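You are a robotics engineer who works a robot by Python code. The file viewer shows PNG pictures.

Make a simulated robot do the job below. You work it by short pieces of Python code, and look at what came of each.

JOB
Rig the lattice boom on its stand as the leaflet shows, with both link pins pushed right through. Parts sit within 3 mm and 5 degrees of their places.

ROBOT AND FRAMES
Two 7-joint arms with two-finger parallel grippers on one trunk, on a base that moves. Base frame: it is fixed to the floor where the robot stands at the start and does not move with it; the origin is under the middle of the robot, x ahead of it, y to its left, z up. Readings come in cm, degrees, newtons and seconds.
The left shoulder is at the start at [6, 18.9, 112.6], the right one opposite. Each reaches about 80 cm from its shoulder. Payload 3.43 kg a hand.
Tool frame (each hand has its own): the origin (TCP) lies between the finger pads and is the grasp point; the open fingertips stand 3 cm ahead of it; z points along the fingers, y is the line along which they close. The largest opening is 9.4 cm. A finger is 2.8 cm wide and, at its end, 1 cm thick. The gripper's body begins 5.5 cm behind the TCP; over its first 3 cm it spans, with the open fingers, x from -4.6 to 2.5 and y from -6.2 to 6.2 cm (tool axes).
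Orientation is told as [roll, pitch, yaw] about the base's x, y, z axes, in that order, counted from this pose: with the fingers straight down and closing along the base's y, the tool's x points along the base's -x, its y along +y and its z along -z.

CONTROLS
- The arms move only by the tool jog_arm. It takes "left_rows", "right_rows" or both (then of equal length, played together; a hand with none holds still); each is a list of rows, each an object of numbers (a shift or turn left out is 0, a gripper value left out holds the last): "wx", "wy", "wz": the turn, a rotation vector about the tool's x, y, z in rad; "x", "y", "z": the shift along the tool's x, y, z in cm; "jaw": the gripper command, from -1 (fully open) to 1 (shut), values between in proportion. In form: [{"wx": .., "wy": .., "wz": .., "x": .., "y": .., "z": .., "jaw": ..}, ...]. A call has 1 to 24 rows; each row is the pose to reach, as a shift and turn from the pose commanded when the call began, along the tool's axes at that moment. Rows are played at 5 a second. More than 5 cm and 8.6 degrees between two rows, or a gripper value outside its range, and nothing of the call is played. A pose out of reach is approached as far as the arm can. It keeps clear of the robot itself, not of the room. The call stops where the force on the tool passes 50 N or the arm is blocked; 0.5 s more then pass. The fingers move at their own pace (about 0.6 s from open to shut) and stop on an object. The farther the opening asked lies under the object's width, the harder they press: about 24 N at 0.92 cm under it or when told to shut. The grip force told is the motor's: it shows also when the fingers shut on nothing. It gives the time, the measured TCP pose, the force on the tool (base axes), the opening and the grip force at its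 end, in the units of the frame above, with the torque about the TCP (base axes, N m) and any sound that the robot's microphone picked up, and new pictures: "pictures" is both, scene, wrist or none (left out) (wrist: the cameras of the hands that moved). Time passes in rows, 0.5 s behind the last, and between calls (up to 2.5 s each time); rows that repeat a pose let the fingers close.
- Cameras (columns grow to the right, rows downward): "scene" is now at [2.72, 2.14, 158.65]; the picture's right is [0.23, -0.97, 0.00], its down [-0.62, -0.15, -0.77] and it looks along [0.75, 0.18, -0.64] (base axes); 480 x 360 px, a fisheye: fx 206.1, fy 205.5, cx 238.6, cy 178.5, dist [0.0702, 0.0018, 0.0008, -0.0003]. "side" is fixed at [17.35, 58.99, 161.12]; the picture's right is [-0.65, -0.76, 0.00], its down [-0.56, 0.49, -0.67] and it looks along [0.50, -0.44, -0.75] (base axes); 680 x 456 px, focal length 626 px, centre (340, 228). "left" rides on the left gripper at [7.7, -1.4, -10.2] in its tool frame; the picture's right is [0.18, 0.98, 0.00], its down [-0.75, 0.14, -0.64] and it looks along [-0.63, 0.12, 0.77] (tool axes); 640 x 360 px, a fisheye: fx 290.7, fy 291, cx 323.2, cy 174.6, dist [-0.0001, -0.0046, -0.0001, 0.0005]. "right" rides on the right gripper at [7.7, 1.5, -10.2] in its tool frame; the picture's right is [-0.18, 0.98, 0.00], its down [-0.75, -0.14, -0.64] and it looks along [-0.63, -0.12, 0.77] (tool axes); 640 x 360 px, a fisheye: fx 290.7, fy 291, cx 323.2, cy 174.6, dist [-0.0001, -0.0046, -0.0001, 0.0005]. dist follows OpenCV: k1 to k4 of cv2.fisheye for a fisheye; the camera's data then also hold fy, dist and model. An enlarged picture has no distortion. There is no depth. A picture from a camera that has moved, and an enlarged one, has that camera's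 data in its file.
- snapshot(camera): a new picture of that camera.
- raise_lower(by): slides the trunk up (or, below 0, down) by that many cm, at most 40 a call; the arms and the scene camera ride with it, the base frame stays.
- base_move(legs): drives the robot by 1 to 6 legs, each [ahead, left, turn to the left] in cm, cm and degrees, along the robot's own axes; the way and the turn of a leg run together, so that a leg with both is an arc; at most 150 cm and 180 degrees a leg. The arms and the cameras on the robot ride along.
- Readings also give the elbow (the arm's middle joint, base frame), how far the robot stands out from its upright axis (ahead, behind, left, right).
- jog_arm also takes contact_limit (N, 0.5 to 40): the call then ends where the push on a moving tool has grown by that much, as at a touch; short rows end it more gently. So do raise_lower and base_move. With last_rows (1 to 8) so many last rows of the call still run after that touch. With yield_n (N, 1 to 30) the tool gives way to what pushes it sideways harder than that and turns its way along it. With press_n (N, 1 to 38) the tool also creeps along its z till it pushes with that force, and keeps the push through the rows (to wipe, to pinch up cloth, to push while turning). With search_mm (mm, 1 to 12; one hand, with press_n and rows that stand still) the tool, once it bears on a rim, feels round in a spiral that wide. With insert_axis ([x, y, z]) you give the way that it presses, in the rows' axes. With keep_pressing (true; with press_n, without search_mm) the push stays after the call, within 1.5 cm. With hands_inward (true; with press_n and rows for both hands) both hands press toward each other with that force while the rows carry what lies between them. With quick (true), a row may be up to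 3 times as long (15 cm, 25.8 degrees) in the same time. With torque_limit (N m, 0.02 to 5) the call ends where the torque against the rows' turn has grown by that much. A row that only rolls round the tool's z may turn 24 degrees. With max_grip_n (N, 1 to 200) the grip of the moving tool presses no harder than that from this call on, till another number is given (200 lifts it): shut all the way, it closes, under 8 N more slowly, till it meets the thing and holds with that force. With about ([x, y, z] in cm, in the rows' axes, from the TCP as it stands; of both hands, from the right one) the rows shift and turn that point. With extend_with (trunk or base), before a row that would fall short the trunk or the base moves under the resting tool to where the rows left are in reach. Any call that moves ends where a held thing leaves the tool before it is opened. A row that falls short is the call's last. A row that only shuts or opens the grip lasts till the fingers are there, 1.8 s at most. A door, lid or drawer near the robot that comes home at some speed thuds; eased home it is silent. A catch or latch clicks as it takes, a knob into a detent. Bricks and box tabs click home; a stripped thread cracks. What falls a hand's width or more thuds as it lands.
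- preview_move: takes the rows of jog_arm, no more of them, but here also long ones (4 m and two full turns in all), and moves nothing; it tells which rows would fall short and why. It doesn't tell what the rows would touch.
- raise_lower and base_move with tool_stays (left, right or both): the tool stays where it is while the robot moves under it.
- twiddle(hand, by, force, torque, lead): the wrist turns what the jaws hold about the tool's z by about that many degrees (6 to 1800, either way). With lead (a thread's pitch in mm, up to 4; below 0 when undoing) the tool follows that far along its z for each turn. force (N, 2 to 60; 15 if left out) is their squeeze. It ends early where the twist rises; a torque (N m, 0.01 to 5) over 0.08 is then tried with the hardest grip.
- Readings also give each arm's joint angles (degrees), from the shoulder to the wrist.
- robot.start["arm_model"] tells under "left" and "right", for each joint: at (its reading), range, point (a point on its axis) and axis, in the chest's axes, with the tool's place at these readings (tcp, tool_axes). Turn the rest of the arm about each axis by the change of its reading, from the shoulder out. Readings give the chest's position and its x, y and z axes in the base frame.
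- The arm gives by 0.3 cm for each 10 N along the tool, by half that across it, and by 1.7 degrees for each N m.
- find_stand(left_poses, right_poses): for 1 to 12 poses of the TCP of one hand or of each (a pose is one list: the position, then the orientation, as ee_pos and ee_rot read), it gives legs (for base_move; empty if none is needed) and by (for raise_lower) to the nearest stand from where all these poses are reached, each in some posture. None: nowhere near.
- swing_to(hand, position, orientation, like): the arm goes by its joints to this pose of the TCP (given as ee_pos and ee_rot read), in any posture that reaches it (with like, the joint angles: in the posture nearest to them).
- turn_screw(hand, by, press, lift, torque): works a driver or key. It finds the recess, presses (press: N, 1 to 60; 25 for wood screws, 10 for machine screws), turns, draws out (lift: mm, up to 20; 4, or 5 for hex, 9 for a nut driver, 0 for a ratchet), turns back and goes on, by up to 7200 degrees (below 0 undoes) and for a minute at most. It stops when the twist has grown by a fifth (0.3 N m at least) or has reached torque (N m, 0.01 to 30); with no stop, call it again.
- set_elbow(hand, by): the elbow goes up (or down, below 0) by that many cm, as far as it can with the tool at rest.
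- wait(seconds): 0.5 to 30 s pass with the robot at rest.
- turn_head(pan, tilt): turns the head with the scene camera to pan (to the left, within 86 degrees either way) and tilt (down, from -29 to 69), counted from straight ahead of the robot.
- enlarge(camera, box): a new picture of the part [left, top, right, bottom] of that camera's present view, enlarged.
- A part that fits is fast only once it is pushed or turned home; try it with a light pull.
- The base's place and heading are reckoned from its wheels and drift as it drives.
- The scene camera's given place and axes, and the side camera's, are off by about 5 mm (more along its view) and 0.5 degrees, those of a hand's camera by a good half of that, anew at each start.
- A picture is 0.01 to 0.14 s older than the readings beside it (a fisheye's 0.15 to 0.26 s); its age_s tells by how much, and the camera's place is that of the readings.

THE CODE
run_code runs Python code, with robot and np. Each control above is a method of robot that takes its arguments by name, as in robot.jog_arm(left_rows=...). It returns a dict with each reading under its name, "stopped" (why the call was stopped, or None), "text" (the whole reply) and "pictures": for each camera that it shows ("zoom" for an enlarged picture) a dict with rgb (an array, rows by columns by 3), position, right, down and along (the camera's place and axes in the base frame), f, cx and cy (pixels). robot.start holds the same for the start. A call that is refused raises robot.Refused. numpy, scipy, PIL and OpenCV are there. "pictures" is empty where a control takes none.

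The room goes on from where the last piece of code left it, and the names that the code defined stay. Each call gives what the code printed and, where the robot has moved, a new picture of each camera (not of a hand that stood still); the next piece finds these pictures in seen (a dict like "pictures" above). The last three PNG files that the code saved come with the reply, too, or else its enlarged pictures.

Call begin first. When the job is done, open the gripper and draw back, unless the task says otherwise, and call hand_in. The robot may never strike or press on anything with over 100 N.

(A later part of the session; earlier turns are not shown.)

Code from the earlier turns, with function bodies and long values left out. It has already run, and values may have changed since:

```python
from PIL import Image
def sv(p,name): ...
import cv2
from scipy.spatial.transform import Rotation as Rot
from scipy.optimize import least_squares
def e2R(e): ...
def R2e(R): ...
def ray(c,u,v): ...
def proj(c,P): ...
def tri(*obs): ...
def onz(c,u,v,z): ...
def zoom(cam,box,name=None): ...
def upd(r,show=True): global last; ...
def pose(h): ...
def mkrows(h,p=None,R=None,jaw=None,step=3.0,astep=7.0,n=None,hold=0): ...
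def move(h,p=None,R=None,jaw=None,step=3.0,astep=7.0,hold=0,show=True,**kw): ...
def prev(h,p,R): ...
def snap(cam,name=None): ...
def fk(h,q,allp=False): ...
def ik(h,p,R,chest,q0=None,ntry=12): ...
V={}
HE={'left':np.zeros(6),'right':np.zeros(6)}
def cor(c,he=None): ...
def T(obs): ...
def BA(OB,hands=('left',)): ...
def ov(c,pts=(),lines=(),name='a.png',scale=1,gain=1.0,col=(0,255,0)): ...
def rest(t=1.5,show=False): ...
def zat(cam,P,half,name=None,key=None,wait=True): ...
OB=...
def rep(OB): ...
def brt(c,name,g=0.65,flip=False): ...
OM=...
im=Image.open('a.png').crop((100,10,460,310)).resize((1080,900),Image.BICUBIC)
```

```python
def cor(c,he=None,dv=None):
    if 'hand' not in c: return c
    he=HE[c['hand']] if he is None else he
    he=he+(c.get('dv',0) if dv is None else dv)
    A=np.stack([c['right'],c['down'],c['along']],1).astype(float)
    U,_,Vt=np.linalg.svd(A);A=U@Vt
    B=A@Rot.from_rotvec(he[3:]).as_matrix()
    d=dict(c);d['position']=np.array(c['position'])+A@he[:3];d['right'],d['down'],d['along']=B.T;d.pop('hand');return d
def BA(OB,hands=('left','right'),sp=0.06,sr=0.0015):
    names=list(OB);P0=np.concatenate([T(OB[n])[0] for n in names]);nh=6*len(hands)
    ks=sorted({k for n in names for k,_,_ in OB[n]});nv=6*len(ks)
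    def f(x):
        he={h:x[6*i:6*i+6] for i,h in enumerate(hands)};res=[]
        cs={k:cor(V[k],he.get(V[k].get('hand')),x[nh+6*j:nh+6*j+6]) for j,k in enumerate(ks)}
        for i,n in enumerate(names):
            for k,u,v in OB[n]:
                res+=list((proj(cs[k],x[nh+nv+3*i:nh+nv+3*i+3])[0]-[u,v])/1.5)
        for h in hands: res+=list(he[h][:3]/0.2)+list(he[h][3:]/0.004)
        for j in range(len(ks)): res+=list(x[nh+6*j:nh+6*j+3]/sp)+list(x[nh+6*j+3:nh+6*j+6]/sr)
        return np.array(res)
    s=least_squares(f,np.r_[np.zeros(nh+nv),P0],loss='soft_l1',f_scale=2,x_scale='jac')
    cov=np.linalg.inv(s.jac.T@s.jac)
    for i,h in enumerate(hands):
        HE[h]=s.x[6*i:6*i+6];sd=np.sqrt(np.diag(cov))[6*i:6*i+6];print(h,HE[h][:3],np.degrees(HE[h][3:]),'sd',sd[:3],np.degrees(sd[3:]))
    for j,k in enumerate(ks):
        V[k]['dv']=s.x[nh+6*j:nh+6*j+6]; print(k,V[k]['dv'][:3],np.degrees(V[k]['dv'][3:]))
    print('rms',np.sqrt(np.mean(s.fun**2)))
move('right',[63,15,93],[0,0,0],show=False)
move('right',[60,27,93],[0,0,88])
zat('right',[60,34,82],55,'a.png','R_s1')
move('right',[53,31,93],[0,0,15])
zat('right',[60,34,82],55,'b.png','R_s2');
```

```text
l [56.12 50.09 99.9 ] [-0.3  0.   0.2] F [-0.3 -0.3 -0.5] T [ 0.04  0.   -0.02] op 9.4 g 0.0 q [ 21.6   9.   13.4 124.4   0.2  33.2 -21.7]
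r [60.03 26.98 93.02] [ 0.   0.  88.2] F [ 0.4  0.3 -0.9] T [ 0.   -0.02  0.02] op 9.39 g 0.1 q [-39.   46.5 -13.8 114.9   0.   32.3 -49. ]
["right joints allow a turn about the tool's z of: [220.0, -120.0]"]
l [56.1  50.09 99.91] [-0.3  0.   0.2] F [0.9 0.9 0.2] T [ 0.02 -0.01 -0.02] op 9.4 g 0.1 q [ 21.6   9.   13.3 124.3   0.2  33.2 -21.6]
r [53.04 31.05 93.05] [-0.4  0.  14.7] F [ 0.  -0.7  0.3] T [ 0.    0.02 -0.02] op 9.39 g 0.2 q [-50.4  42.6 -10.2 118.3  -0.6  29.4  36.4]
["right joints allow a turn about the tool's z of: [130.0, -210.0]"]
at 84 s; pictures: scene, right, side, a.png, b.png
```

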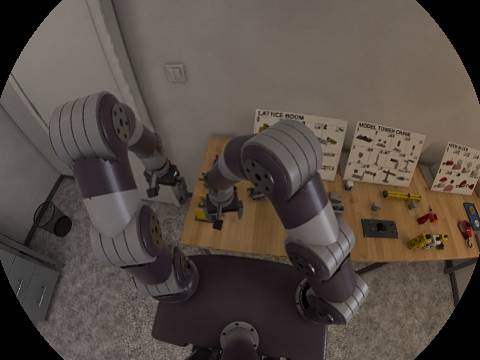

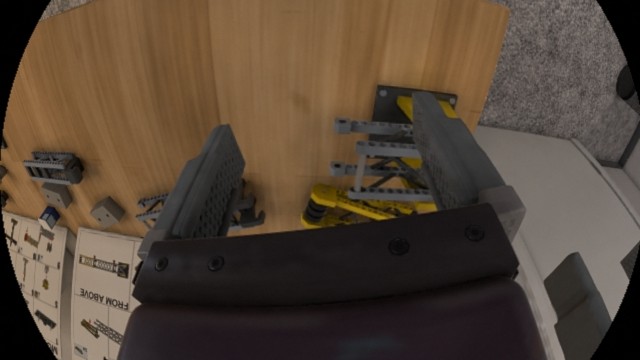

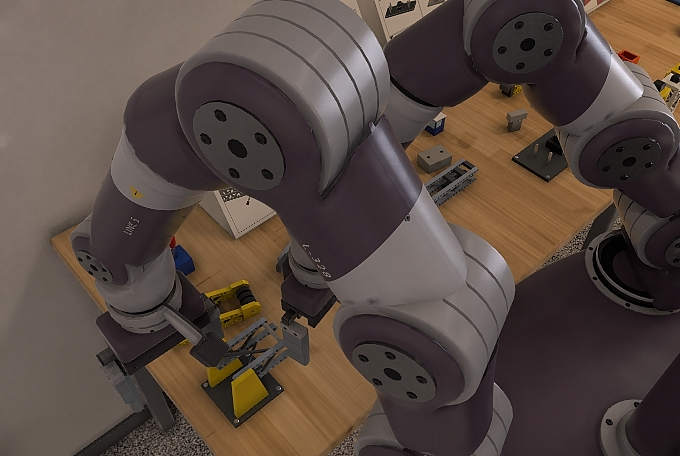

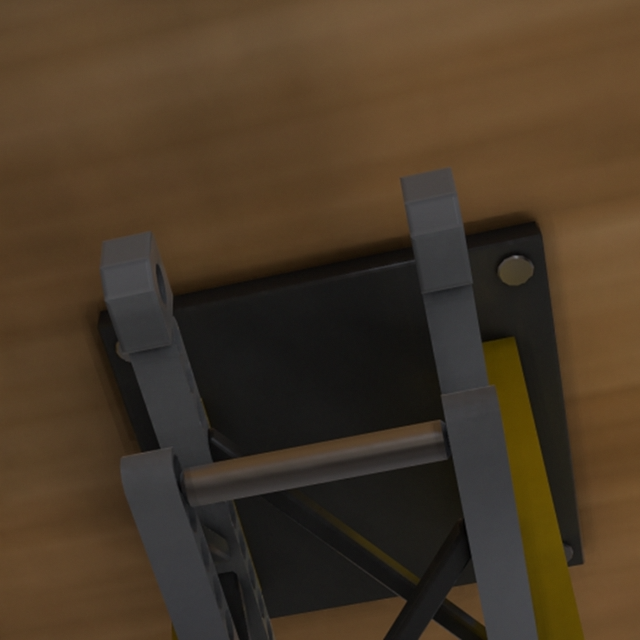

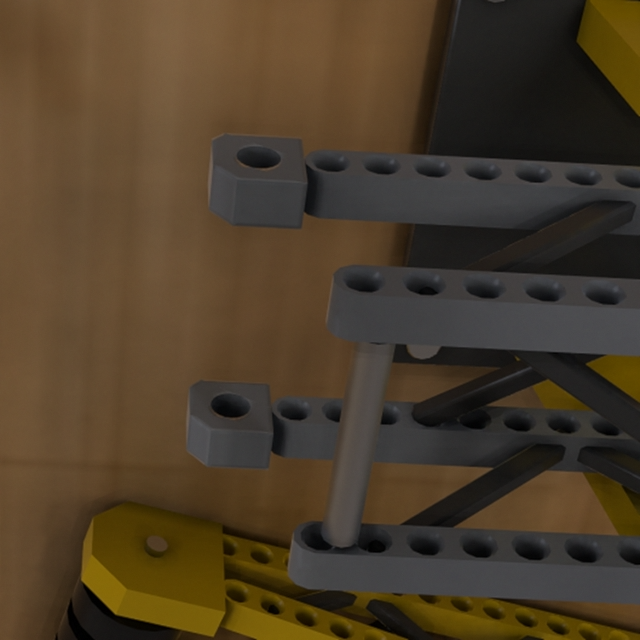

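```python
for n,a in dict(b2=[('R_s1',516,270)],Ntbo=[('R_s1',472,285),('R_s2',306,182)],Ntbi=[('R_s1',422,294),('R_s2',302,227)],
 Ntfo=[('R_s1',462,227),('R_s2',238,179)],Ntfi=[('R_s1',412,236),('R_s2',233,225)],Ftbi=[('R_s1',170,345),('R_s2',272,432)],Ftbo=[('R_s1',124,354),('R_s2',267,468)],
 Ftfi=[('R_s1',155,292),('R_s2',210,429)],Ftfo=[('R_s1',108,301),('R_s2',207,466)],Nho=[('R_s2',258,156)],Fhi=[('R_s2',230,405)]).items(): OB[n]+=a
ALL={**OB,**{'m_'+k:v for k,v in OM.items()}}
HE['right']=np.zeros(6);HE['left']=np.zeros(6)
BA(ALL);rep(ALL)
```

```text
left [ 0.14 -0.08 -0.15] [-0.04 -0.14 -0.29] sd [0.08 0.12 0.15] [0.17 0.17 0.19]
right [ 0.08 -0.1   0.2 ] [-0.02  0.    0.04] sd [0.08 0.12 0.15] [0.18 0.17 0.18]
L_b [ 0.05 -0.03  0.01] [-0.    0.02 -0.02]
L_c [-0.03 -0.01 -0.02] [ 0.02 -0.04  0.04]
L_d [-0.03  0.02 -0.  ] [ 0.   -0.01 -0.07]
L_e [ 0.02  0.01 -0.01] [-0.02  0.    0.01]
R_a2 [ 0.01  0.02 -0.03] [-0.01  0.01 -0.03]
R_b [-0.03 -0.09  0.03] [ 0.04 -0.04 -0.05]
R_c [-0.05  0.02 -0.02] [-0.01 -0.04 -0.01]
R_d [0.02 0.03 0.04] [-0.01  0.01  0.09]
R_s1 [ 0.04 -0.03 -0.01] [0.01 0.03 0.02]
R_s2 [0.02 0.03 0.02] [-0.02  0.02  0.  ]
rms 0.7715331180539408
b2 [56.28 37.09 76.78] [('L_d', [-1.5, -2.1]), ('L_b', [-1.3, 0.8]), ('R_s1', [-0.1, 1.4])]
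b3 [63.84 37.26 76.78] [('L_b', [0.6, 1.0]), ('L_c', [0.7, -1.1])]
Ntbo [57.34 33.67 81.95] [('L_d', [-1.8, 3.9]), ('L_e', [-0.7, -2.9]), ('L_b', [-1.3, -1.1]), ('L_c', [-1.6, 1.2]), ('R_s1', [1.3, -1.7]), ('R_s2', [1.8, -0.8])]
Ntbi [58.14 33.67 81.96] [('L_d', [-0.3, 0.2]), ('L_e', [1.2, -1.9]), ('L_b', [-0.3, -1.1]), ('L_c', [-0.5, 1.4]), ('R_s1', [-0.7, 0.0]), ('R_s2', [-1.0, 1.2])]
Ntfo [57.37 32.61 81.98] [('L_d', [1.6, 0.4]), ('L_e', [-0.2, 1.6]), ('L_b', [1.8, -0.4]), ('L_c', [-0.7, -1.0]), ('R_s1', [0.9, -0.3]), ('R_s2', [-1.4, 0.1])]
Ntfi [58.16 32.63 81.98] [('L_d', [0.3, -1.1]), ('L_e', [0.8, 0.6]), ('L_b', [1.4, -0.1]), ('L_c', [1.0, -0.7]), ('R_s1', [-1.1, 2.0]), ('R_s2', [-0.8, -0.1])]
Ftbi [62.12 33.75 81.91] [('L_d', [0.7, 5.4]), ('L_e', [-1.2, -1.2]), ('L_b', [-0.3, -2.2]), ('L_c', [-0.6, 0.3]), ('R_s1', [2.0, -1.8]), ('R_s2', [1.3, -2.2])]
Ftbo [62.9  33.75 81.99] [('L_d', [-0.2, -0.0]), ('L_e', [-0.3, -0.6]), ('L_b', [-0.3, -1.2]), ('L_c', [-0.1, 0.5]), ('R_s1', [-0.0, 0.9]), ('R_s2', [0.5, 0.4])]
Ftfi [62.12 32.68 81.94] [('L_d', [2.5, 3.4]), ('L_e', [-0.9, 0.7]), ('L_b', [0.7, 1.0]), ('L_c', [0.7, -0.7]), ('R_s1', [0.8, -3.0]), ('R_s2', [-0.3, -2.0])]
Ftfo [62.91 32.7  82.01] [('L_d', [0.5, -1.8]), ('L_e', [0.2, 0.6]), ('L_b', [0.4, 2.1]), ('L_c', [1.2, -0.3]), ('R_s1', [-1.9, 0.7]), ('R_s2', [-1.0, -0.4])]
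Nho [57.37 32.97 81.27] [('L_d', [-1.5, -1.5]), ('L_e', [1.0, 0.5]), ('R_s2', [1.0, 0.9])]
Fhi [62.16 33.06 81.3 ] [('L_d', [0.0, -2.1]), ('L_e', [-0.1, 0.9]), ('R_s2', [0.5, 1.6])]
m_hole [69.29 21.69 76.74] [('R_b', [0.1, 0.2]), ('R_d', [0.6, -0.0]), ('R_a2', [-0.6, -0.1])]
m_lo1 [68.88 20.34 76.7 ] [('R_b', [0.4, 1.4]), ('R_d', [1.6, -0.8]), ('R_a2', [-1.6, -0.2])]
m_lo3 [69.44 18.83 76.73] [('R_b', [-0.8, 0.3]), ('R_d', [0.3, -0.3]), ('R_a2', [0.3, 0.0])]
m_Nro [69.39 21.33 80.93] [('R_d', [-5.1, -0.4]), ('R_b', [3.2, -0.5]), ('R_a2', [2.2, 0.7])]
m_Nri [70.09 21.53 80.91] [('R_d', [-0.5, 0.1]), ('R_b', [0.2, -0.2]), ('R_a2', [0.3, 0.1])]
m_Fri [72.31 22.43 80.93] [('R_d', [-1.1, -0.1]), ('R_b', [-0.2, -0.2]), ('R_a2', [1.2, 0.2])]
m_Fro [73.   22.65 80.91] [('R_d', [-0.0, 0.0]), ('R_b', [-0.7, -0.1]), ('R_a2', [0.6, 0.0])]
m_Ntip [68.48 23.97 79.23] [('R_d', [-1.9, 1.2]), ('R_c', [-0.7, -1.5])]
m_Nfc [68.51 24.   80.64] [('R_d', [0.1, -0.1]), ('R_c', [0.0, 0.1])]
m_Nrc [69.5  21.04 80.62] [('R_d', [2.7, 1.1]), ('R_b', [-0.3, -3.1]), ('R_a2', [-0.2, -0.2]), ('R_c', [0.5, 1.9])]
m_up1 [68.33 21.74 79.9 ] [('R_b', [-0.3, -1.1]), ('R_d', [0.2, 1.0]), ('R_a2', [0.0, -0.1])]
m_up5 [69.42 18.77 79.93] [('R_b', [0.3, 1.9]), ('R_d', [1.1, -1.5]), ('R_a2', [-1.1, -0.1])]
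at 84 s; pictures: none, as the robot has not moved
```

```python
def fr(o,yaw,pitch=0,roll=0):
    # columns u (along boom), v (pin direction), w (up); yaw 0: u=-y, v=+x ; pitch>0 lifts the tip
    B=np.array([[0,1,0],[-1,0,0],[0,0,1.]])
    M=np.eye(4);M[:3,:3]=Rot.from_euler('z',yaw,degrees=True).as_matrix()@B@Rot.from_euler('yx',[-pitch,roll],degrees=True).as_matrix();M[:3,3]=o;return M
def W(M,p): return np.atleast_2d(p)@M[:3,:3].T+M[:3,3]
def Lc(M,P): return (np.atleast_2d(P)-M[:3,3])@M[:3,:3]
def onv(c,u,v,M,vv,ax=1):
    o,d=ray(cor(c),u,v);o=Lc(M,o)[0];d=d@M[:3,:3];return o+d*(vv-o[ax])/d[ax]
ST=fr([60.135,33.02,81.29],0.85)
for n in OB: print(n,Lc(ST,T(OB[n])[0]))
a=np.radians(20.15);MID=fr(np.array([69.29,21.69,76.73])+1.92*np.array([np.cos(a),np.sin(a),0]),20.15)
for n in OM: print(n,Lc(MID,T(OM[n])[0]))
print('hook profile')
for uv in [(317,139),(293,143),(341,135),(263,107),(346,88),(363,97),(372,174),(273,193),(432,325),(440,359),(495,349),(490,312),(507,271),(528,269),(545,373),(526,398),(329,432),(295,412)]: print(uv,onv(V['R_d'],*uv,MID,-1.92))
print('chord ends',onv(V['R_d'],253,125,MID,-2.78),onv(V['R_d'],396,325,MID,-2.78),onv(V['R_b'],388,75,MID,-2.78),onv(V['R_b'],573,320,MID,-2.78))
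print('stand')
for uv in [(258,156),(236,156),(280,157),(223,134),(301,139),(306,182),(238,179),(214,165),(211,141),(328,162),(306,160),(363,282),(333,278),(605,294),(583,175)]: print(uv,onv(V['R_s2'],*uv,ST,-2.78))
for uv in [(216,172),(194,172),(238,170),(316,286),(288,288),(564,250),(286,162),(600,113)]: print(uv,onv(V['L_e'],*uv,ST,-2.78))
# top bar: planes through each camera and the bar's silhouette edges
E=[('R_s2',(357,346),(326,535)),('R_s2',(394,348),(359,540)),('L_e',(329,350),(355,530)),('L_e',(371,346),(390,530)),('L_b',(165,442),(435,459)),('L_b',(165,483),(432,501)),('R_s1',(190,467),(440,420)),('R_s1',(196,506),(444,460)),('L_c',(219,352),(288,538)),('L_c',(258,346),(323,526))]
def f(x):
    r=[]
    for k,*uvs in E:
        for uv in uvs:
            o,d=ray(cor(V[k]),*uv);o=Lc(ST,o)[0];d=d@ST[:3,:3];n=np.cross(d,[0,1,0]);n/=np.linalg.norm(n)
            r.append(abs((np.array([x[0],0,x[1]])-o)@n)-x[2])
    return r
s=least_squares(f,[-1.5,3.2,.25]);print('bar',s.x,s.fun)
```

```text
b2 [[-4.13 -3.8  -4.51]]
b3 [[-4.18  3.77 -4.51]]
Ntbo [[-0.69 -2.79  0.66]]
Ntbi [[-0.68 -1.98  0.67]]
Ntfo [[ 0.37 -2.77  0.69]]
Ntfi [[ 0.36 -1.98  0.69]]
Ftbi [[-0.7   2.    0.62]]
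Ftbo [[-0.69  2.78  0.7 ]]
Ftfi [[0.37 1.98 0.65]]
Ftfo [[0.36 2.77 0.72]]
Nho [[ 0.01 -2.76 -0.02]]
Fhi [[-0.01  2.03  0.01]]
hole [[ 0.   -1.92  0.01]]
lo1 [[ 1.12 -2.77 -0.03]]
lo3 [[ 2.73 -2.76 -0.  ]]
Nro [[ 0.38 -1.95  4.2 ]]
Nri [[ 0.42 -1.22  4.18]]
Fri [[0.34 1.17 4.2 ]]
Fro [[0.38 1.9  4.18]]
Ntip [[-2.42 -1.9   2.5 ]]
Nfc [[-2.44 -1.86  3.91]]
Nrc [[ 0.68 -1.95  3.89]]
up1 [[-0.38 -2.8   3.17]]
up5 [[ 2.79 -2.81  3.2 ]]
hook profile
(317, 139) [ 0.01 -1.92  0.  ]
(293, 143) [ 0.34 -1.92 -0.02]
(341, 135) [-0.32 -1.92  0.02]
(263, 107) [ 0.69 -1.92 -0.67]
(346, 88) [-0.47 -1.92 -0.68]
(363, 97) [-0.68 -1.92 -0.49]
(372, 174) [-0.66 -1.92  0.7 ]
(273, 193) [ 0.69 -1.92  0.67]
(432, 325) [-1.15 -1.92  3.02]
(440, 359) [-1.19 -1.92  3.5 ]
(495, 349) [-1.88 -1.92  3.5 ]
(490, 312) [-1.89 -1.92  2.99]
(507, 271) [-2.18 -1.92  2.47]
(528, 269) [-2.44 -1.92  2.5 ]
(545, 373) [-2.43 -1.92  3.94]
(526, 398) [-2.16 -1.92  4.22]
(329, 432) [ 0.32 -1.92  4.2 ]
(295, 412) [ 0.72 -1.92  3.85]
chord ends [ 0.7  -2.78  0.13] [-0.79 -2.78  3.32] [ 0.72 -2.78  0.09] [-0.79 -2.78  3.24]
stand
(258, 156) [ 0.02 -2.78 -0.02]
(236, 156) [ 0.36 -2.78  0.02]
(280, 157) [-0.31 -2.78 -0.02]
(223, 134) [ 0.54 -2.78 -0.63]
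(301, 139) [-0.67 -2.78 -0.62]
(306, 182) [-0.66 -2.78  0.67]
(238, 179) [ 0.35 -2.78  0.7 ]
(214, 165) [ 0.7  -2.78  0.33]
(211, 141) [ 0.73 -2.78 -0.39]
(328, 162) [-1.04 -2.78  0.04]
(306, 160) [-0.7  -2.78  0.02]
(363, 282) [-1.26 -2.78  3.26]
(333, 278) [-0.86 -2.78  3.2 ]
(605, 294) [-4.6  -2.78  3.22]
(583, 175) [-4.94 -2.78 -0.01]
(216, 172) [ 0.02 -2.78 -0.01]
(194, 172) [ 0.36 -2.78 -0.1 ]
(238, 170) [-0.32 -2.78  0.02]
(316, 286) [-1.27 -2.78  3.2 ]
(288, 288) [-0.89 -2.78  3.16]
(564, 250) [-4.59 -2.78  3.18]
(286, 162) [-1.05 -2.78  0.  ]
(600, 113) [-5.71 -2.78 -0.05]
bar [-1.61  3.14  0.28] [-0.03 -0.07 -0.02  0.02  0.01  0.    0.02 -0.03 -0.02  0.03  0.04  0.01  0.03  0.03  0.    0.   -0.01 -0.03 -0.01  0.03]
at 84 s; pictures: none, as the robot has not moved
```

```python
HOOK=[(0.69,-0.68),(-0.47,-0.68),(-0.68,-0.48),(-0.67,0.69),(-1.16,3.0),(-1.19,3.5),(-1.89,3.5),(-1.89,3.0),(-2.18,2.48),(-2.44,2.49),(-2.44,3.92),(-2.16,4.2),(0.36,4.2),(0.7,3.87),(0.69,-0.68)]
LUG=[(-0.68,-0.66),(0.5,-0.66),(0.7,-0.42),(0.7,0.33),(0.36,0.68),(-0.68,0.68),(-0.68,-0.66)]
def circ(u,v,w,r,n=24): t=np.linspace(0,2*np.pi,n+1);return np.stack([u+r*np.cos(t),v+0*t,w+r*np.sin(t)],1)
def prof(P,v): return np.array([(a,v,b) for a,b in P])
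def male(M,L=8):
    ls=[prof(HOOK,v) for v in(-1.92,-1.2,1.2,1.92)]+[circ(0,-1.92,0,.33)]
    for v in(-2.78,-2,2,2.78): ls+=[np.array([(-0.4,v,3.57),(L,v,3.57)])]
    ls+=[circ(1.12,-2.78,0,.3),circ(-0.39,-2.78,3.2,.3)]
    return [W(M,l) for l in ls]
def female(M):
    ls=[prof(LUG,v) for v in(-2.78,-1.99,1.99,2.78)]+[circ(0,-2.78,0,.33),circ(0,1.99,0,.33),circ(-1.6,-2,3.2,.29),circ(-1.6,2,3.2,.29)]
    for v in(-2.78,-2,2,2.78): ls+=[np.array([(-1.25,v,3.57),(-5,v,3.57)])]
    return [W(M,l) for l in ls]
def toolfor(M,u,w):
    # hand over a section, camera toward the hook end
    Rm=M[:3,:3];R=np.stack([-Rm[:,0],Rm[:,1],-Rm[:,2]],1)
    return W(M,[u,0,w])[0],R
gp,gR=toolfor(MID,4.3,2.85);print(gp,R2e(gR),np.linalg.det(gR))
move('right',[64,20,95],[0,0,-30],show=False)
move('right',gp+[0,0,7],gR)
c=zat('right',W(MID,[2,0,2]),100,None,'R_g');ov(c,lines=male(MID),name='a.png',gain=1.6);
```

```text
[72.57 18.31 79.58] [  0.     0.   -69.85] 0.9999999999999998
l [56.07 50.07 99.93] [-0.2 -0.1  0.2] F [-0.5  0.1  0.1] T [ 0.03 -0.02  0.  ] op 9.4 g 0.1 q [ 21.7   8.9  13.4 124.5   0.3  33.2 -21.8]
r [72.59 18.34 86.6 ] [  0.   -0.2 -70.1] F [ 0.4  0.3 -0.9] T [0.   0.02 0.  ] op 9.39 g 0.0 q [-21.   60.9  -9.6  92.9  -0.3  35.7  91.6]
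["right joints allow a turn about the tool's z of: [80.0, -260.0]"]
at 89 s; pictures: scene, right, side, a.png
```

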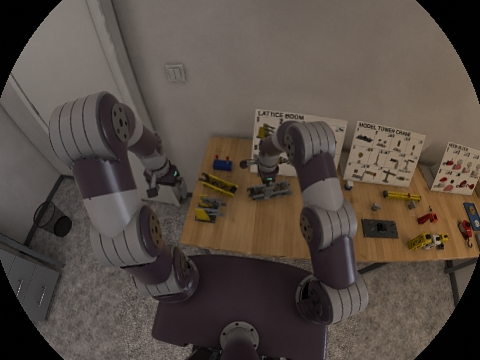

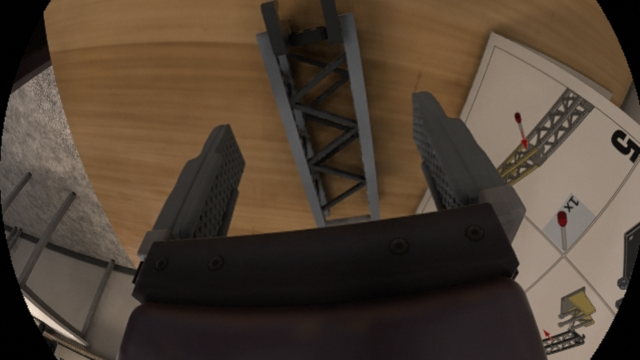

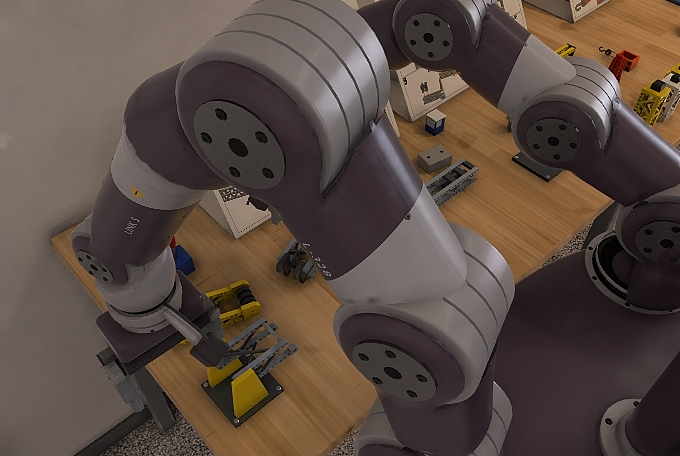

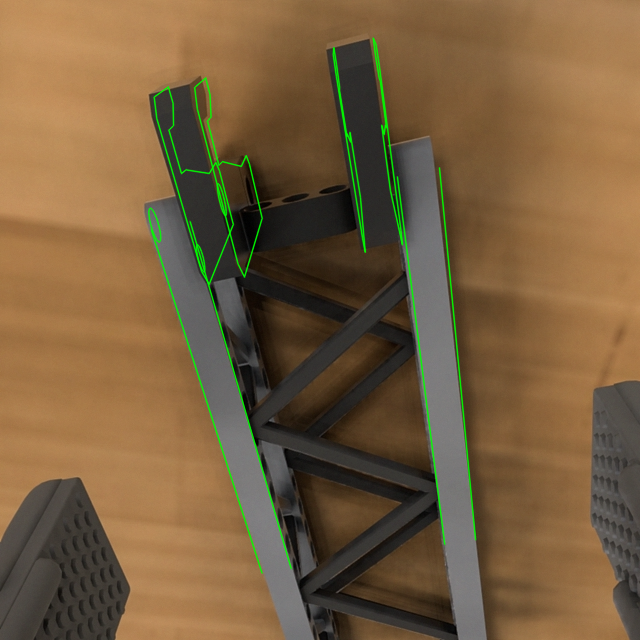

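```python
gp,gR=toolfor(MID,3.8,2.9)
move('right',gp+[0,0,3],gR,jaw=-0.6,show=False)
move('right',gp,gR,step=1,contact_limit=6)
rest()
move('right',gp,gR,step=1,show=False)
r=upd(robot.jog_arm(right_rows=[{'jaw':-0.3},{'jaw':-0.22},{'jaw':-0.15},{'jaw':0.0},{'jaw':0.2},{'jaw':0.2},{'jaw':0.2}]))
rest(1,True)
```

```text
l [56.12 50.07 99.91] [-0.2  0.   0.2] F [ 0.1 -0.2 -0.1] T [-0.03  0.   -0.01] op 9.4 g 0.1 q [ 21.7   8.9  13.4 124.5   0.3  33.2 -21.8]
r [72.37 18.93 79.59] [  0.    0.2 -69.6] F [-0.6  0.9 -0.4] T [-0.01  0.05  0.01] op 7.52 g 0.0 q [-21.6  69.3  -6.7  87.6   0.5  29.6  90.9]
["right joints allow a turn about the tool's z of: [80.0, -260.0]"]
l [56.12 50.07 99.91] [-0.2  0.   0.2] F [ 0.5 -0.1  0.3] T [ 0.01 -0.01  0.01] op 9.4 g 0.0 q [ 21.7   8.9  13.4 124.5   0.3  33.2 -21.8]
r [72.3  18.79 79.6 ] [  0.3   0.3 -69.6] F [ 0.3 -0.2  0.5] T [ 0.02  0.03 -0.01] op 5.97 g 23.7 q [-21.4  68.9  -6.5  88.2   0.3  28.9  90.8]
["right joints allow a turn about the tool's z of: [80.0, -260.0]"]
l [56.12 50.07 99.91] [-0.2  0.   0.2] F [0.4 0.9 0.2] T [0.03 0.01 0.  ] op 9.4 g 0.1 q [ 21.7   8.9  13.4 124.5   0.3  33.2 -21.8]
r [72.3  18.79 79.6 ] [  0.3   0.3 -69.6] F [0.3 0.4 0.5] T [ 0.02  0.   -0.01] op 5.97 g 23.4 q [-21.4  68.9  -6.5  88.2   0.3  28.9  90.8]
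at 97 s; pictures: scene, right, side
```

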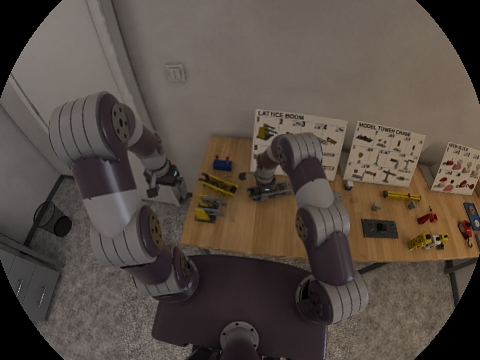

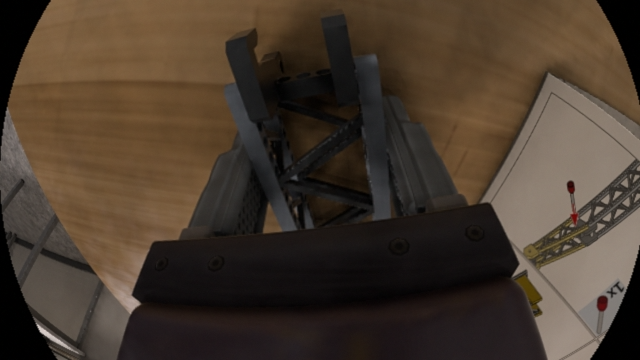

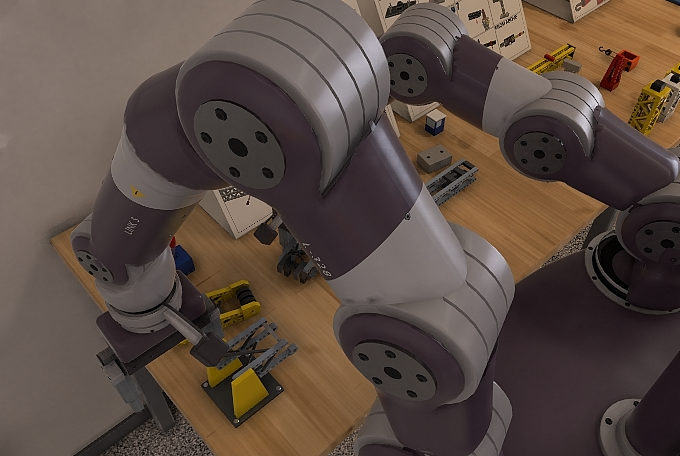

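```python
c=zoom('right',[200,0,450,250]);c['hand']='right';c['tp']=pose('right');V['R_h']=c
brt(c,'a.png',0.55);ov(c,lines=male(MID),name='b.png',gain=1.8)
move('left',[57,36,97],[0,0,-50],show=False)
move('left',[62,30,90],[0,-10,-50])
brt(zat('left',gp,70,None,'L_h'),'c.png',0.6)
```

```text
l [62.   30.   90.08] [ -0.5 -10.  -50.1] F [0.1 0.8 0.6] T [ 0.   -0.02  0.  ] op 9.4 g 0.0 q [-11.6  20.7  28.4 112.2  30.8  12.9 -68.5]
r [72.35 18.78 79.75] [  0.3   0.4 -69.6] F [ 0.9 -0.2  1.7] T [ 0.06  0.1  -0.02] op 5.97 g 22.5 q [-21.4  69.1  -6.6  87.9   0.5  29.2  90.7]
["left joints allow a turn about the tool's z of: [120.0, -250.0]"]
at 102 s; pictures: scene, left, side, a.png, b.png, c.png
```

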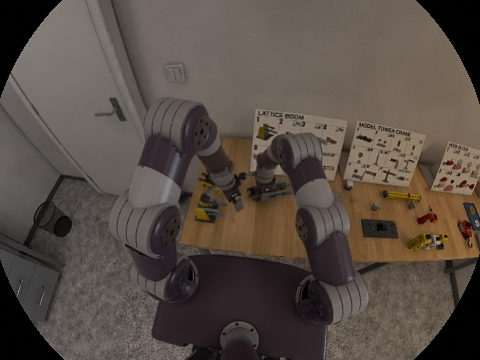

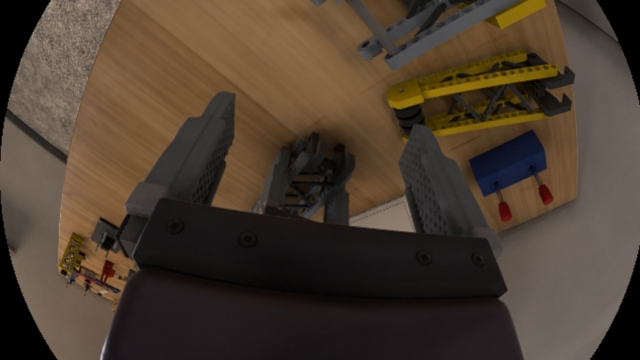

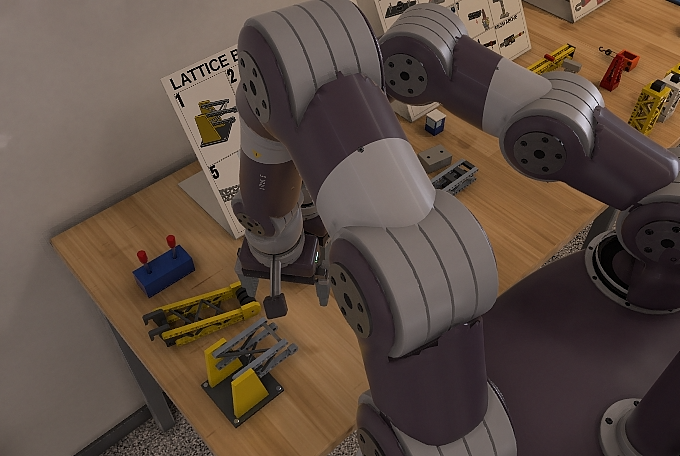

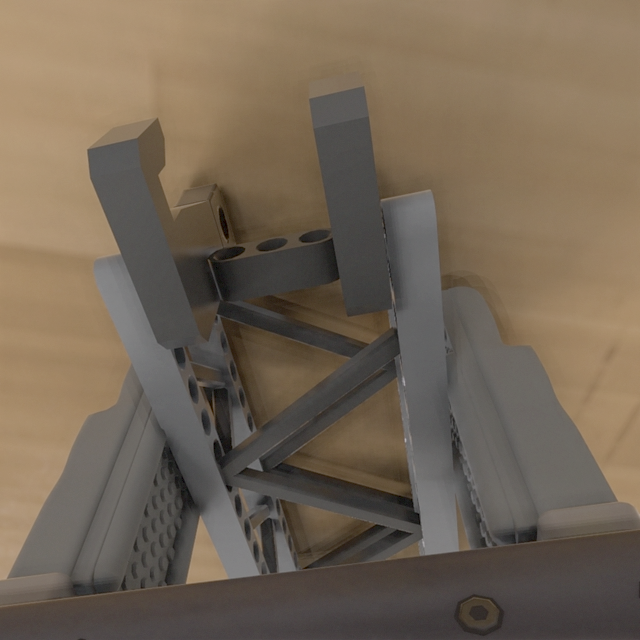

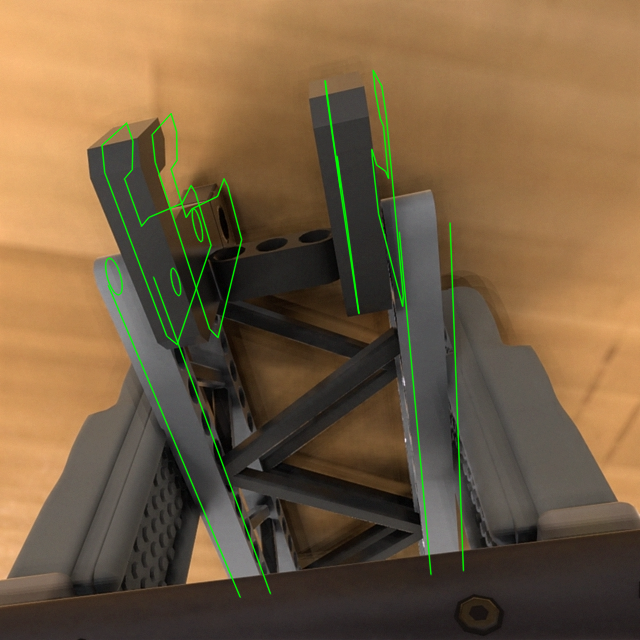

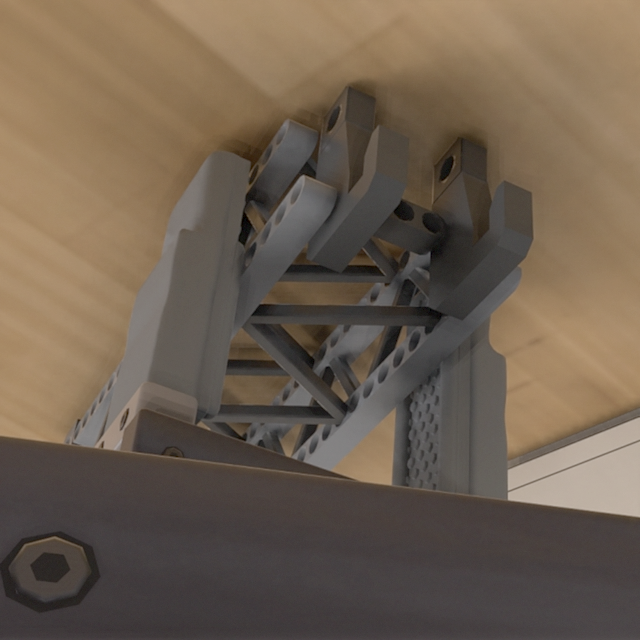

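```python
move('left',[56,44,96],[0,0,-40],show=False)
p,R=pose('right')
move('right',p+[0,0,2],R,step=1);rest(1,True)
move('right',p+[0,0,8],R,step=2);rest(1.5,True)
c=zoom('right',[200,0,450,250]);c['hand']='right';c['tp']=pose('right');V['R_h2']=c
brt(c,'a.png',0.55)
```

```text
l [55.61 44.17 96.12] [  0.4   0.2 -39.9] F [-0.3 -0.1  0.2] T [ 0.    0.05 -0.02] op 9.4 g 0.0 q [ 10.    9.9  18.7 127.7  -0.9  23.5 -49.2]
r [72.38 18.75 81.52] [  0.3   0.3 -69.5] F [ 0.  -0.1  0.2] T [ 0.03  0.01 -0.01] op 5.97 g 22.5 q [-21.5  66.4  -6.8  89.5   0.3  30.5  90.9]
["right joints allow a turn about the tool's z of: [80.0, -260.0]"]
l [55.61 44.16 96.11] [  0.4   0.2 -39.9] F [ 0.9 -0.3  0.4] T [ 0.01  0.03 -0.01] op 9.4 g 0.1 q [ 10.    9.9  18.7 127.7  -0.9  23.5 -49.2]
r [72.39 18.76 81.51] [  0.3   0.3 -69.6] F [-1.2 -0.1 -0.5] T [0.02 0.   0.02] op 5.97 g 23.1 q [-21.5  66.4  -6.8  89.4   0.3  30.5  91. ]
l [55.6  44.16 96.11] [  0.4   0.2 -39.9] F [-1.1 -0.2  0.7] T [0.03 0.   0.01] op 9.4 g 0.0 q [ 10.    9.9  18.7 127.7  -0.9  23.5 -49.2]
r [72.25 18.83 87.95] [  0.3   0.3 -69.6] F [-0.9 -0.2 -0.9] T [0.01 0.01 0.  ] op 5.97 g 23.2 q [-21.5  58.1  -8.   93.2   0.3  36.3  91. ]
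["right joints allow a turn about the tool's z of: [80.0, -260.0]"]
l [55.61 44.16 96.11] [  0.4   0.2 -39.9] F [-0.2  0.7  0.4] T [0.   0.02 0.01] op 9.4 g 0.1 q [ 10.    9.9  18.7 127.7  -0.9  23.5 -49.2]
r [72.27 18.83 87.92] [  0.3   0.3 -69.6] F [ 0.2 -0.3 -0.5] T [ 0.04 -0.02  0.02] op 5.97 g 23.1 q [-21.5  58.1  -8.   93.2   0.3  36.2  91. ]
at 108 s; pictures: scene, right, left, side, a.png
```

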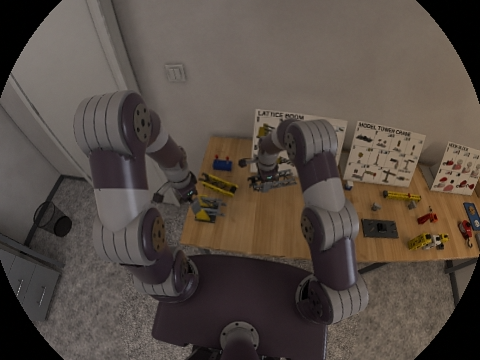

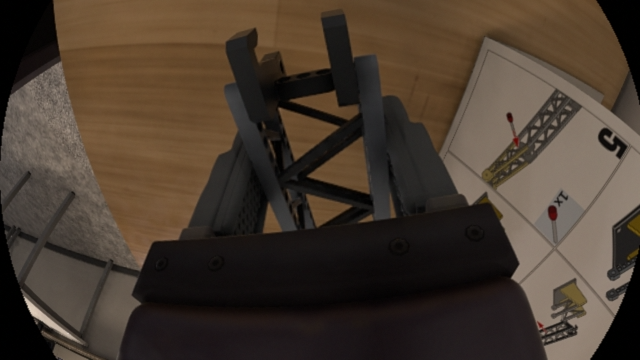

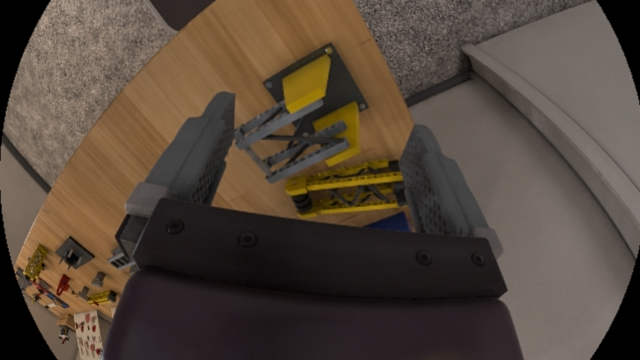

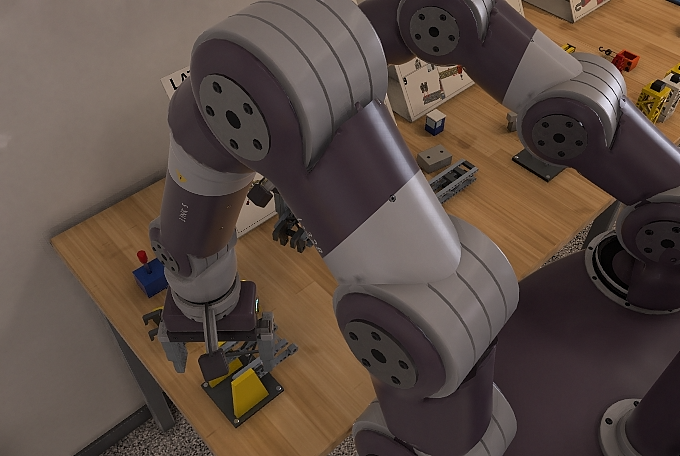

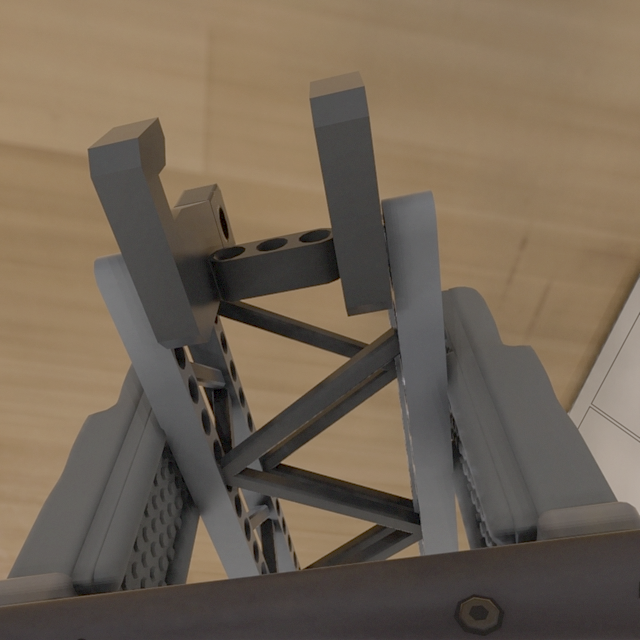

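```python
from scipy.ndimage import gaussian_filter, map_coordinates
def beamprof(u0,u1,w,h=0.37,round0=True,round1=True):
    t=np.radians([-90,-54,-18,18,54,90])
    a=[(u1-h+h*np.cos(x),w+h*np.sin(x)) for x in t] if round1 else [(u1,w-h),(u1,w+h)]
    b=[(u0+h-h*np.cos(x),w-h*np.sin(x)) for x in t] if round0 else [(u0,w+h),(u0,w-h)]
    return a+b+[a[0]]
class Model:
    def __init__(s): s.pr=[];s.pts=[];s.tan=[];s.cyl=[]
    def seg(s,a,b,d=0.09):
        a=np.array(a,float);b=np.array(b,float);L=np.linalg.norm(b-a)
        n=max(1,int(L/(d if L<2.5 else 2*d)))
        for t in (np.arange(n)+.5)/n: s.pts.append(a+(b-a)*t);s.tan.append((b-a)/L)
    def prism(s,P,v0,v1,cross=True,edges=True):
        s.pr.append((np.array(P,float),v0,v1))
        if not edges: return
        for a,b in zip(P[:-1],P[1:]):
            for v in(v0,v1): s.seg((a[0],v,a[1]),(b[0],v,b[1]))
            if cross: s.seg((a[0],v0,a[1]),(a[0],v1,a[1]))
    def ring(s,u,v,w,r,n=12):
        for t in np.arange(n)*2*np.pi/n: s.pts.append(np.array([u+r*np.cos(t),v,w+r*np.sin(t)]));s.tan.append(np.array([-np.sin(t),0,np.cos(t)]))
    def samples(s,o):
        P=list(s.pts);Tn=list(s.tan)
        for (u,w,r,v0,v1) in s.cyl:
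            d=np.array([o[0]-u,o[2]-w]);D=np.linalg.norm(d);a0=np.arctan2(d[1],d[0]);da=np.arccos(r/D)
            for a in(a0+da,a0-da):
                for v in np.arange(v0+.1,v1,.12): P.append(np.array([u+r*np.cos(a),v,w+r*np.sin(a)]));Tn.append(np.array([0,1.,0]))
        return np.array(P),np.array(Tn)
    def hidden(s,o,P):
        from matplotlib.path import Path
        return None
def inpoly(P,x,y):
    ins=np.zeros(x.shape,bool)
    for (x0,y0),(x1,y1) in zip(P[:-1],P[1:]):
        if y0!=y1: ins^=((y0>y)!=(y1>y))&(x<(x1-x0)*(y-y0)/(y1-y0)+x0)
    return ins
def hidden(m,o,P,eps=0.06):
    D=o-P;L=np.linalg.norm(D,axis=1);D=D/L[:,None];hid=np.zeros(len(P),bool)
    with np.errstate(divide='ignore',invalid='ignore'):
        for Q,v0,v1 in m.pr:
            for v in(v0,v1):
                t=(v-P[:,1])/D[:,1];X=P+D*t[:,None];hid|=(t>eps)&(t<L)&inpoly(Q,X[:,0],X[:,2])
            for a,b in zip(Q[:-1],Q[1:]):
                e=b-a;den=D[:,0]*e[1]-D[:,2]*e[0]
                t=((a[0]-P[:,0])*e[1]-(a[1]-P[:,2])*e[0])/den;sg=((a[0]-P[:,0])*D[:,2]-(a[1]-P[:,2])*D[:,0])/den
                vv=P[:,1]+t*D[:,1];hid|=(t>eps)&(t<L)&(sg>=0)&(sg<=1)&(vv>v0)&(vv<v1)
    return hid
def mk_male(L=13,lo=(1.12,.805,5),up=(-0.38,.793,6),m=None):
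    m=m or Model()
    for sg in(-1,1):
        a,b=sorted((sg*1.2,sg*1.92));m.prism(HOOK,a,b)
        for v in(a,b): m.ring(0,v,0,.33,16)
        a,b=sorted((sg*2.0,sg*2.78))
        m.prism(beamprof(0.72,L,0,round1=False),a,b,cross=False);m.prism(beamprof(-0.79,L,3.2,round1=False),a,b,cross=False)
        for (u0,p,n),w in((lo,0),(up,3.2)):
            for i in range(n):
                for v in(a,b): m.ring(u0+i*p,v,w,.31)
    return m
def mk_female(L=6.5,lo=(-1.04,-.78,6),up=(-1.26,-.835,5)):
    m=Model()
    for sg in(-1,1):
        a,b=sorted((sg*1.99,sg*2.78));m.prism(LUG,a,b)
        for v in(a,b): m.ring(0,v,0,.33,16)
        m.prism(beamprof(-L,-0.68,0,round0=False),a,b,cross=False);m.prism(beamprof(-L,-0.87,3.2,round0=False),a,b,cross=False)
        for (u0,p,n),w in((lo,0),(up,3.2)):
            for i in range(n):
                for v in(a,b): m.ring(u0+i*p,v,w,.31)
    m.cyl.append((-1.6,3.2,.29,-2,2));m.prism([tuple(x) for x in circ(-1.6,0,3.2,.27,8)[:,[0,2]]],-2,2,edges=False)
    return m
MM=mk_male();MF=mk_female()
def dM(x):
    M=np.eye(4);M[:3,:3]=Rot.from_rotvec(x[3:6]).as_matrix();M[:3,3]=x[:3];return M
def vis(c,objs,i,mask=None):
    m,M=objs[i];o=Lc(M,c['position'])[0];P,Tn=m.samples(o);Pw=W(M,P);ok=np.ones(len(P),bool)
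    for m2,M2 in objs: ok&=~hidden(m2,Lc(M2,c['position'])[0],Lc(M2,Pw))
    q=proj(c,Pw);H,Wd=c['rgb'].shape[:2];ok&=(q[:,0]>4)&(q[:,0]<Wd-5)&(q[:,1]>4)&(q[:,1]<H-5)&((Pw-c['position'])@c['along']>1)
    if c.get('mask') is not None:
        qi=np.clip(q.round().astype(int),0,[Wd-1,H-1]);ok&=c['mask'][qi[:,1],qi[:,0]]
    return P[ok],Tn[ok]
def camM(c,x):
    d=dict(c);A=np.stack([c['right'],c['down'],c['along']],1);B=A@Rot.from_rotvec(x[3:]).as_matrix()
    d['position']=c['position']+A@x[:3];d['right'],d['down'],d['along']=B.T;return d
def efit(views,objs,sig,csig=(0.1,0.003),radii=(14,9,6,4,3,2.5),verbose=True):
    # objs: [(model,pose)], sig: per object (cm,rad) prior; returns poses and adjusted cameras
    cs=[cor(v) for v in views];no=len(objs);x=np.zeros(6*no+6*len(cs))
    ims=[gaussian_filter(np.sqrt(c['rgb'].astype(float)/255),(0.9,0.9,0)) for c in cs]
    def cur(x): return [(m,M@dM(x[6*i:6*i+6])) for i,(m,M) in enumerate(objs)],[camM(c,x[6*no+6*j:6*no+6*j+6]) for j,c in enumerate(cs)]
    sg=np.concatenate([np.repeat(s,3) if len(s)==2 else s for s in sig]+[np.repeat(csig,3)]*len(cs))
    for rad in radii:
        ob,cc=cur(x);D=[]
        for j,c in enumerate(cc):
            for i in range(no):
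                P,Tn=vis(c,ob,i)
                if len(P)==0: continue
                q=proj(c,W(ob[i][1],P));t=proj(c,W(ob[i][1],P+Tn*0.01))-q;t/=np.linalg.norm(t,axis=1)[:,None]+1e-9;n=np.stack([-t[:,1],t[:,0]],1)
                s=np.arange(-rad-1,rad+1.01,0.5);G=0
                for a in(-1.5,0,1.5):
                    X=q[:,None]+n[:,None]*s[None,:,None]+a*t[:,None]
                    G=G+np.stack([map_coordinates(ims[j][...,k],[X[...,1],X[...,0]],order=1,mode='nearest') for k in range(3)],-1)/3
                g=np.linalg.norm(G[:,2:]-G[:,:-2],axis=-1);s=s[1:-1]
                pk=np.zeros_like(g);pk[:,1:-1]=g[:,1:-1]*(g[:,1:-1]>=g[:,2:])*(g[:,1:-1]>=g[:,:-2])
                k=np.argmax(np.sqrt(pk)*np.exp(-0.5*(s/rad)**2),1);r=np.arange(len(k));gm=pk[r,k];k=np.clip(k,1,len(s)-2)
                den=g[r,k-1]-2*g[r,k]+g[r,k+1];off=s[k]+0.25*np.clip((g[r,k-1]-g[r,k+1])/np.where(abs(den)<1e-9,-1,den),-2,2)
                ok=gm>0.008;D.append((j,i,P[ok],(q+n*off[:,None])[ok],n[ok],np.clip(gm[ok]/0.03,0.3,1)))
        def f(x,raw=False):
            ob,cc=cur(x);r=np.concatenate([((proj(cc[j],W(ob[i][1],P))-Q)*n).sum(1) for j,i,P,Q,n,w in D])
            if raw: return r
            w=np.concatenate([d[5] for d in D]);k=max(1.0,rad/3)
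            return np.r_[np.sign(r)*k*np.sqrt(np.log1p((r/k)**2))*w/3,x/sg]
        s=least_squares(f,x,x_scale=sg,max_nfev=15);x=s.x
    r=f(x,True);ob,cc=cur(x)
    if verbose: print('n',len(r),'med',np.median(abs(r)).round(2),'dx',[(x[6*i:6*i+3].round(2).tolist(),np.degrees(x[6*i+3:6*i+6]).round(2).tolist()) for i in range(no+len(cs))])
    return [M for m,M in ob],cc
def show(c,objs,name,g=0.6,scale=1.5):
    c=cor(c);im=cv2.resize((255*(c['rgb']/255.)**g).astype(np.uint8),None,fx=scale,fy=scale,interpolation=cv2.INTER_CUBIC)
    for i in range(len(objs)):
        P,_=vis(c,objs,i)
        if len(P):
            for u,v in (proj(c,W(objs[i][1],P))+.5)*scale-.5: cv2.circle(im,(int(u*16),int(v*16)),14,[(0,255,0),(255,40,40),(0,200,255),(255,255,0)][i],-1,cv2.LINE_AA,4)
    Image.fromarray(im).save(name)
def TM(h):
    p,R=pose(h);M=np.eye(4);M[:3,:3]=R;M[:3,3]=p;return M
def desc(M):
    e=Rot.from_matrix(M[:3,:3]).as_rotvec(degrees=True);return 'uvw %s  roll,-pitch,yaw %s'%(M[:3,3].round(3),e.round(2))
inv=np.linalg.inv
# stand first
(ST2,),cc=efit([V[k] for k in('L_e','L_b','L_c','R_s1','R_s2')],[(MF,ST)],[(0.2,0.02)],csig=(0.05,0.0015),radii=(6,4,3,2.5))
print(desc(inv(ST)@ST2));show(cc[4],[(MF,ST2)],'a.png')
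p0,R0_=V['R_h']['tp'];M0=np.eye(4);M0[:3,:3]=R0_;M0[:3,3]=p0
G=inv(M0)@MID@dM([0,-0.2,0,0,0,0])
c=V['R_h2'];c['mask']=np.zeros((640,640),bool);c['mask'][:530]=True
(M1,),cc=efit([c],[(MM,TM('right')@G)],[(0.3,0.03)],csig=(0.001,0.0001))
show(cc[0],[(MM,M1)],'b.png');G=inv(TM('right'))@M1;print(G)
```

```text
n 3884 med 0.55 dx [([0.04, 0.01, 0.01], [0.09, 0.13, 0.29]), ([-0.02, 0.05, 0.04], [0.08, -0.05, 0.07]), ([-0.01, 0.0, 0.07], [0.0, 0.01, 0.02]), ([0.03, 0.06, 0.03], [0.11, 0.02, -0.01]), ([0.02, 0.01, 0.01], [-0.02, -0.01, -0.07]), ([-0.03, 0.03, -0.01], [0.04, -0.02, -0.0])]
uvw [0.04 0.01 0.01]  roll,-pitch,yaw [0.09 0.13 0.29]
n 930 med 0.57 dx [([-0.01, 0.16, -0.28], [0.24, -0.46, 0.83]), ([-0.0, 0.0, -0.0], [-0.0, -0.0, -0.0])]
[[-1.    0.01  0.01  3.75]
 [ 0.01  1.    0.    0.05]
 [-0.01  0.   -1.    3.17]
 [ 0.    0.    0.    1.  ]]
at 108 s; pictures: a.png, b.png
```

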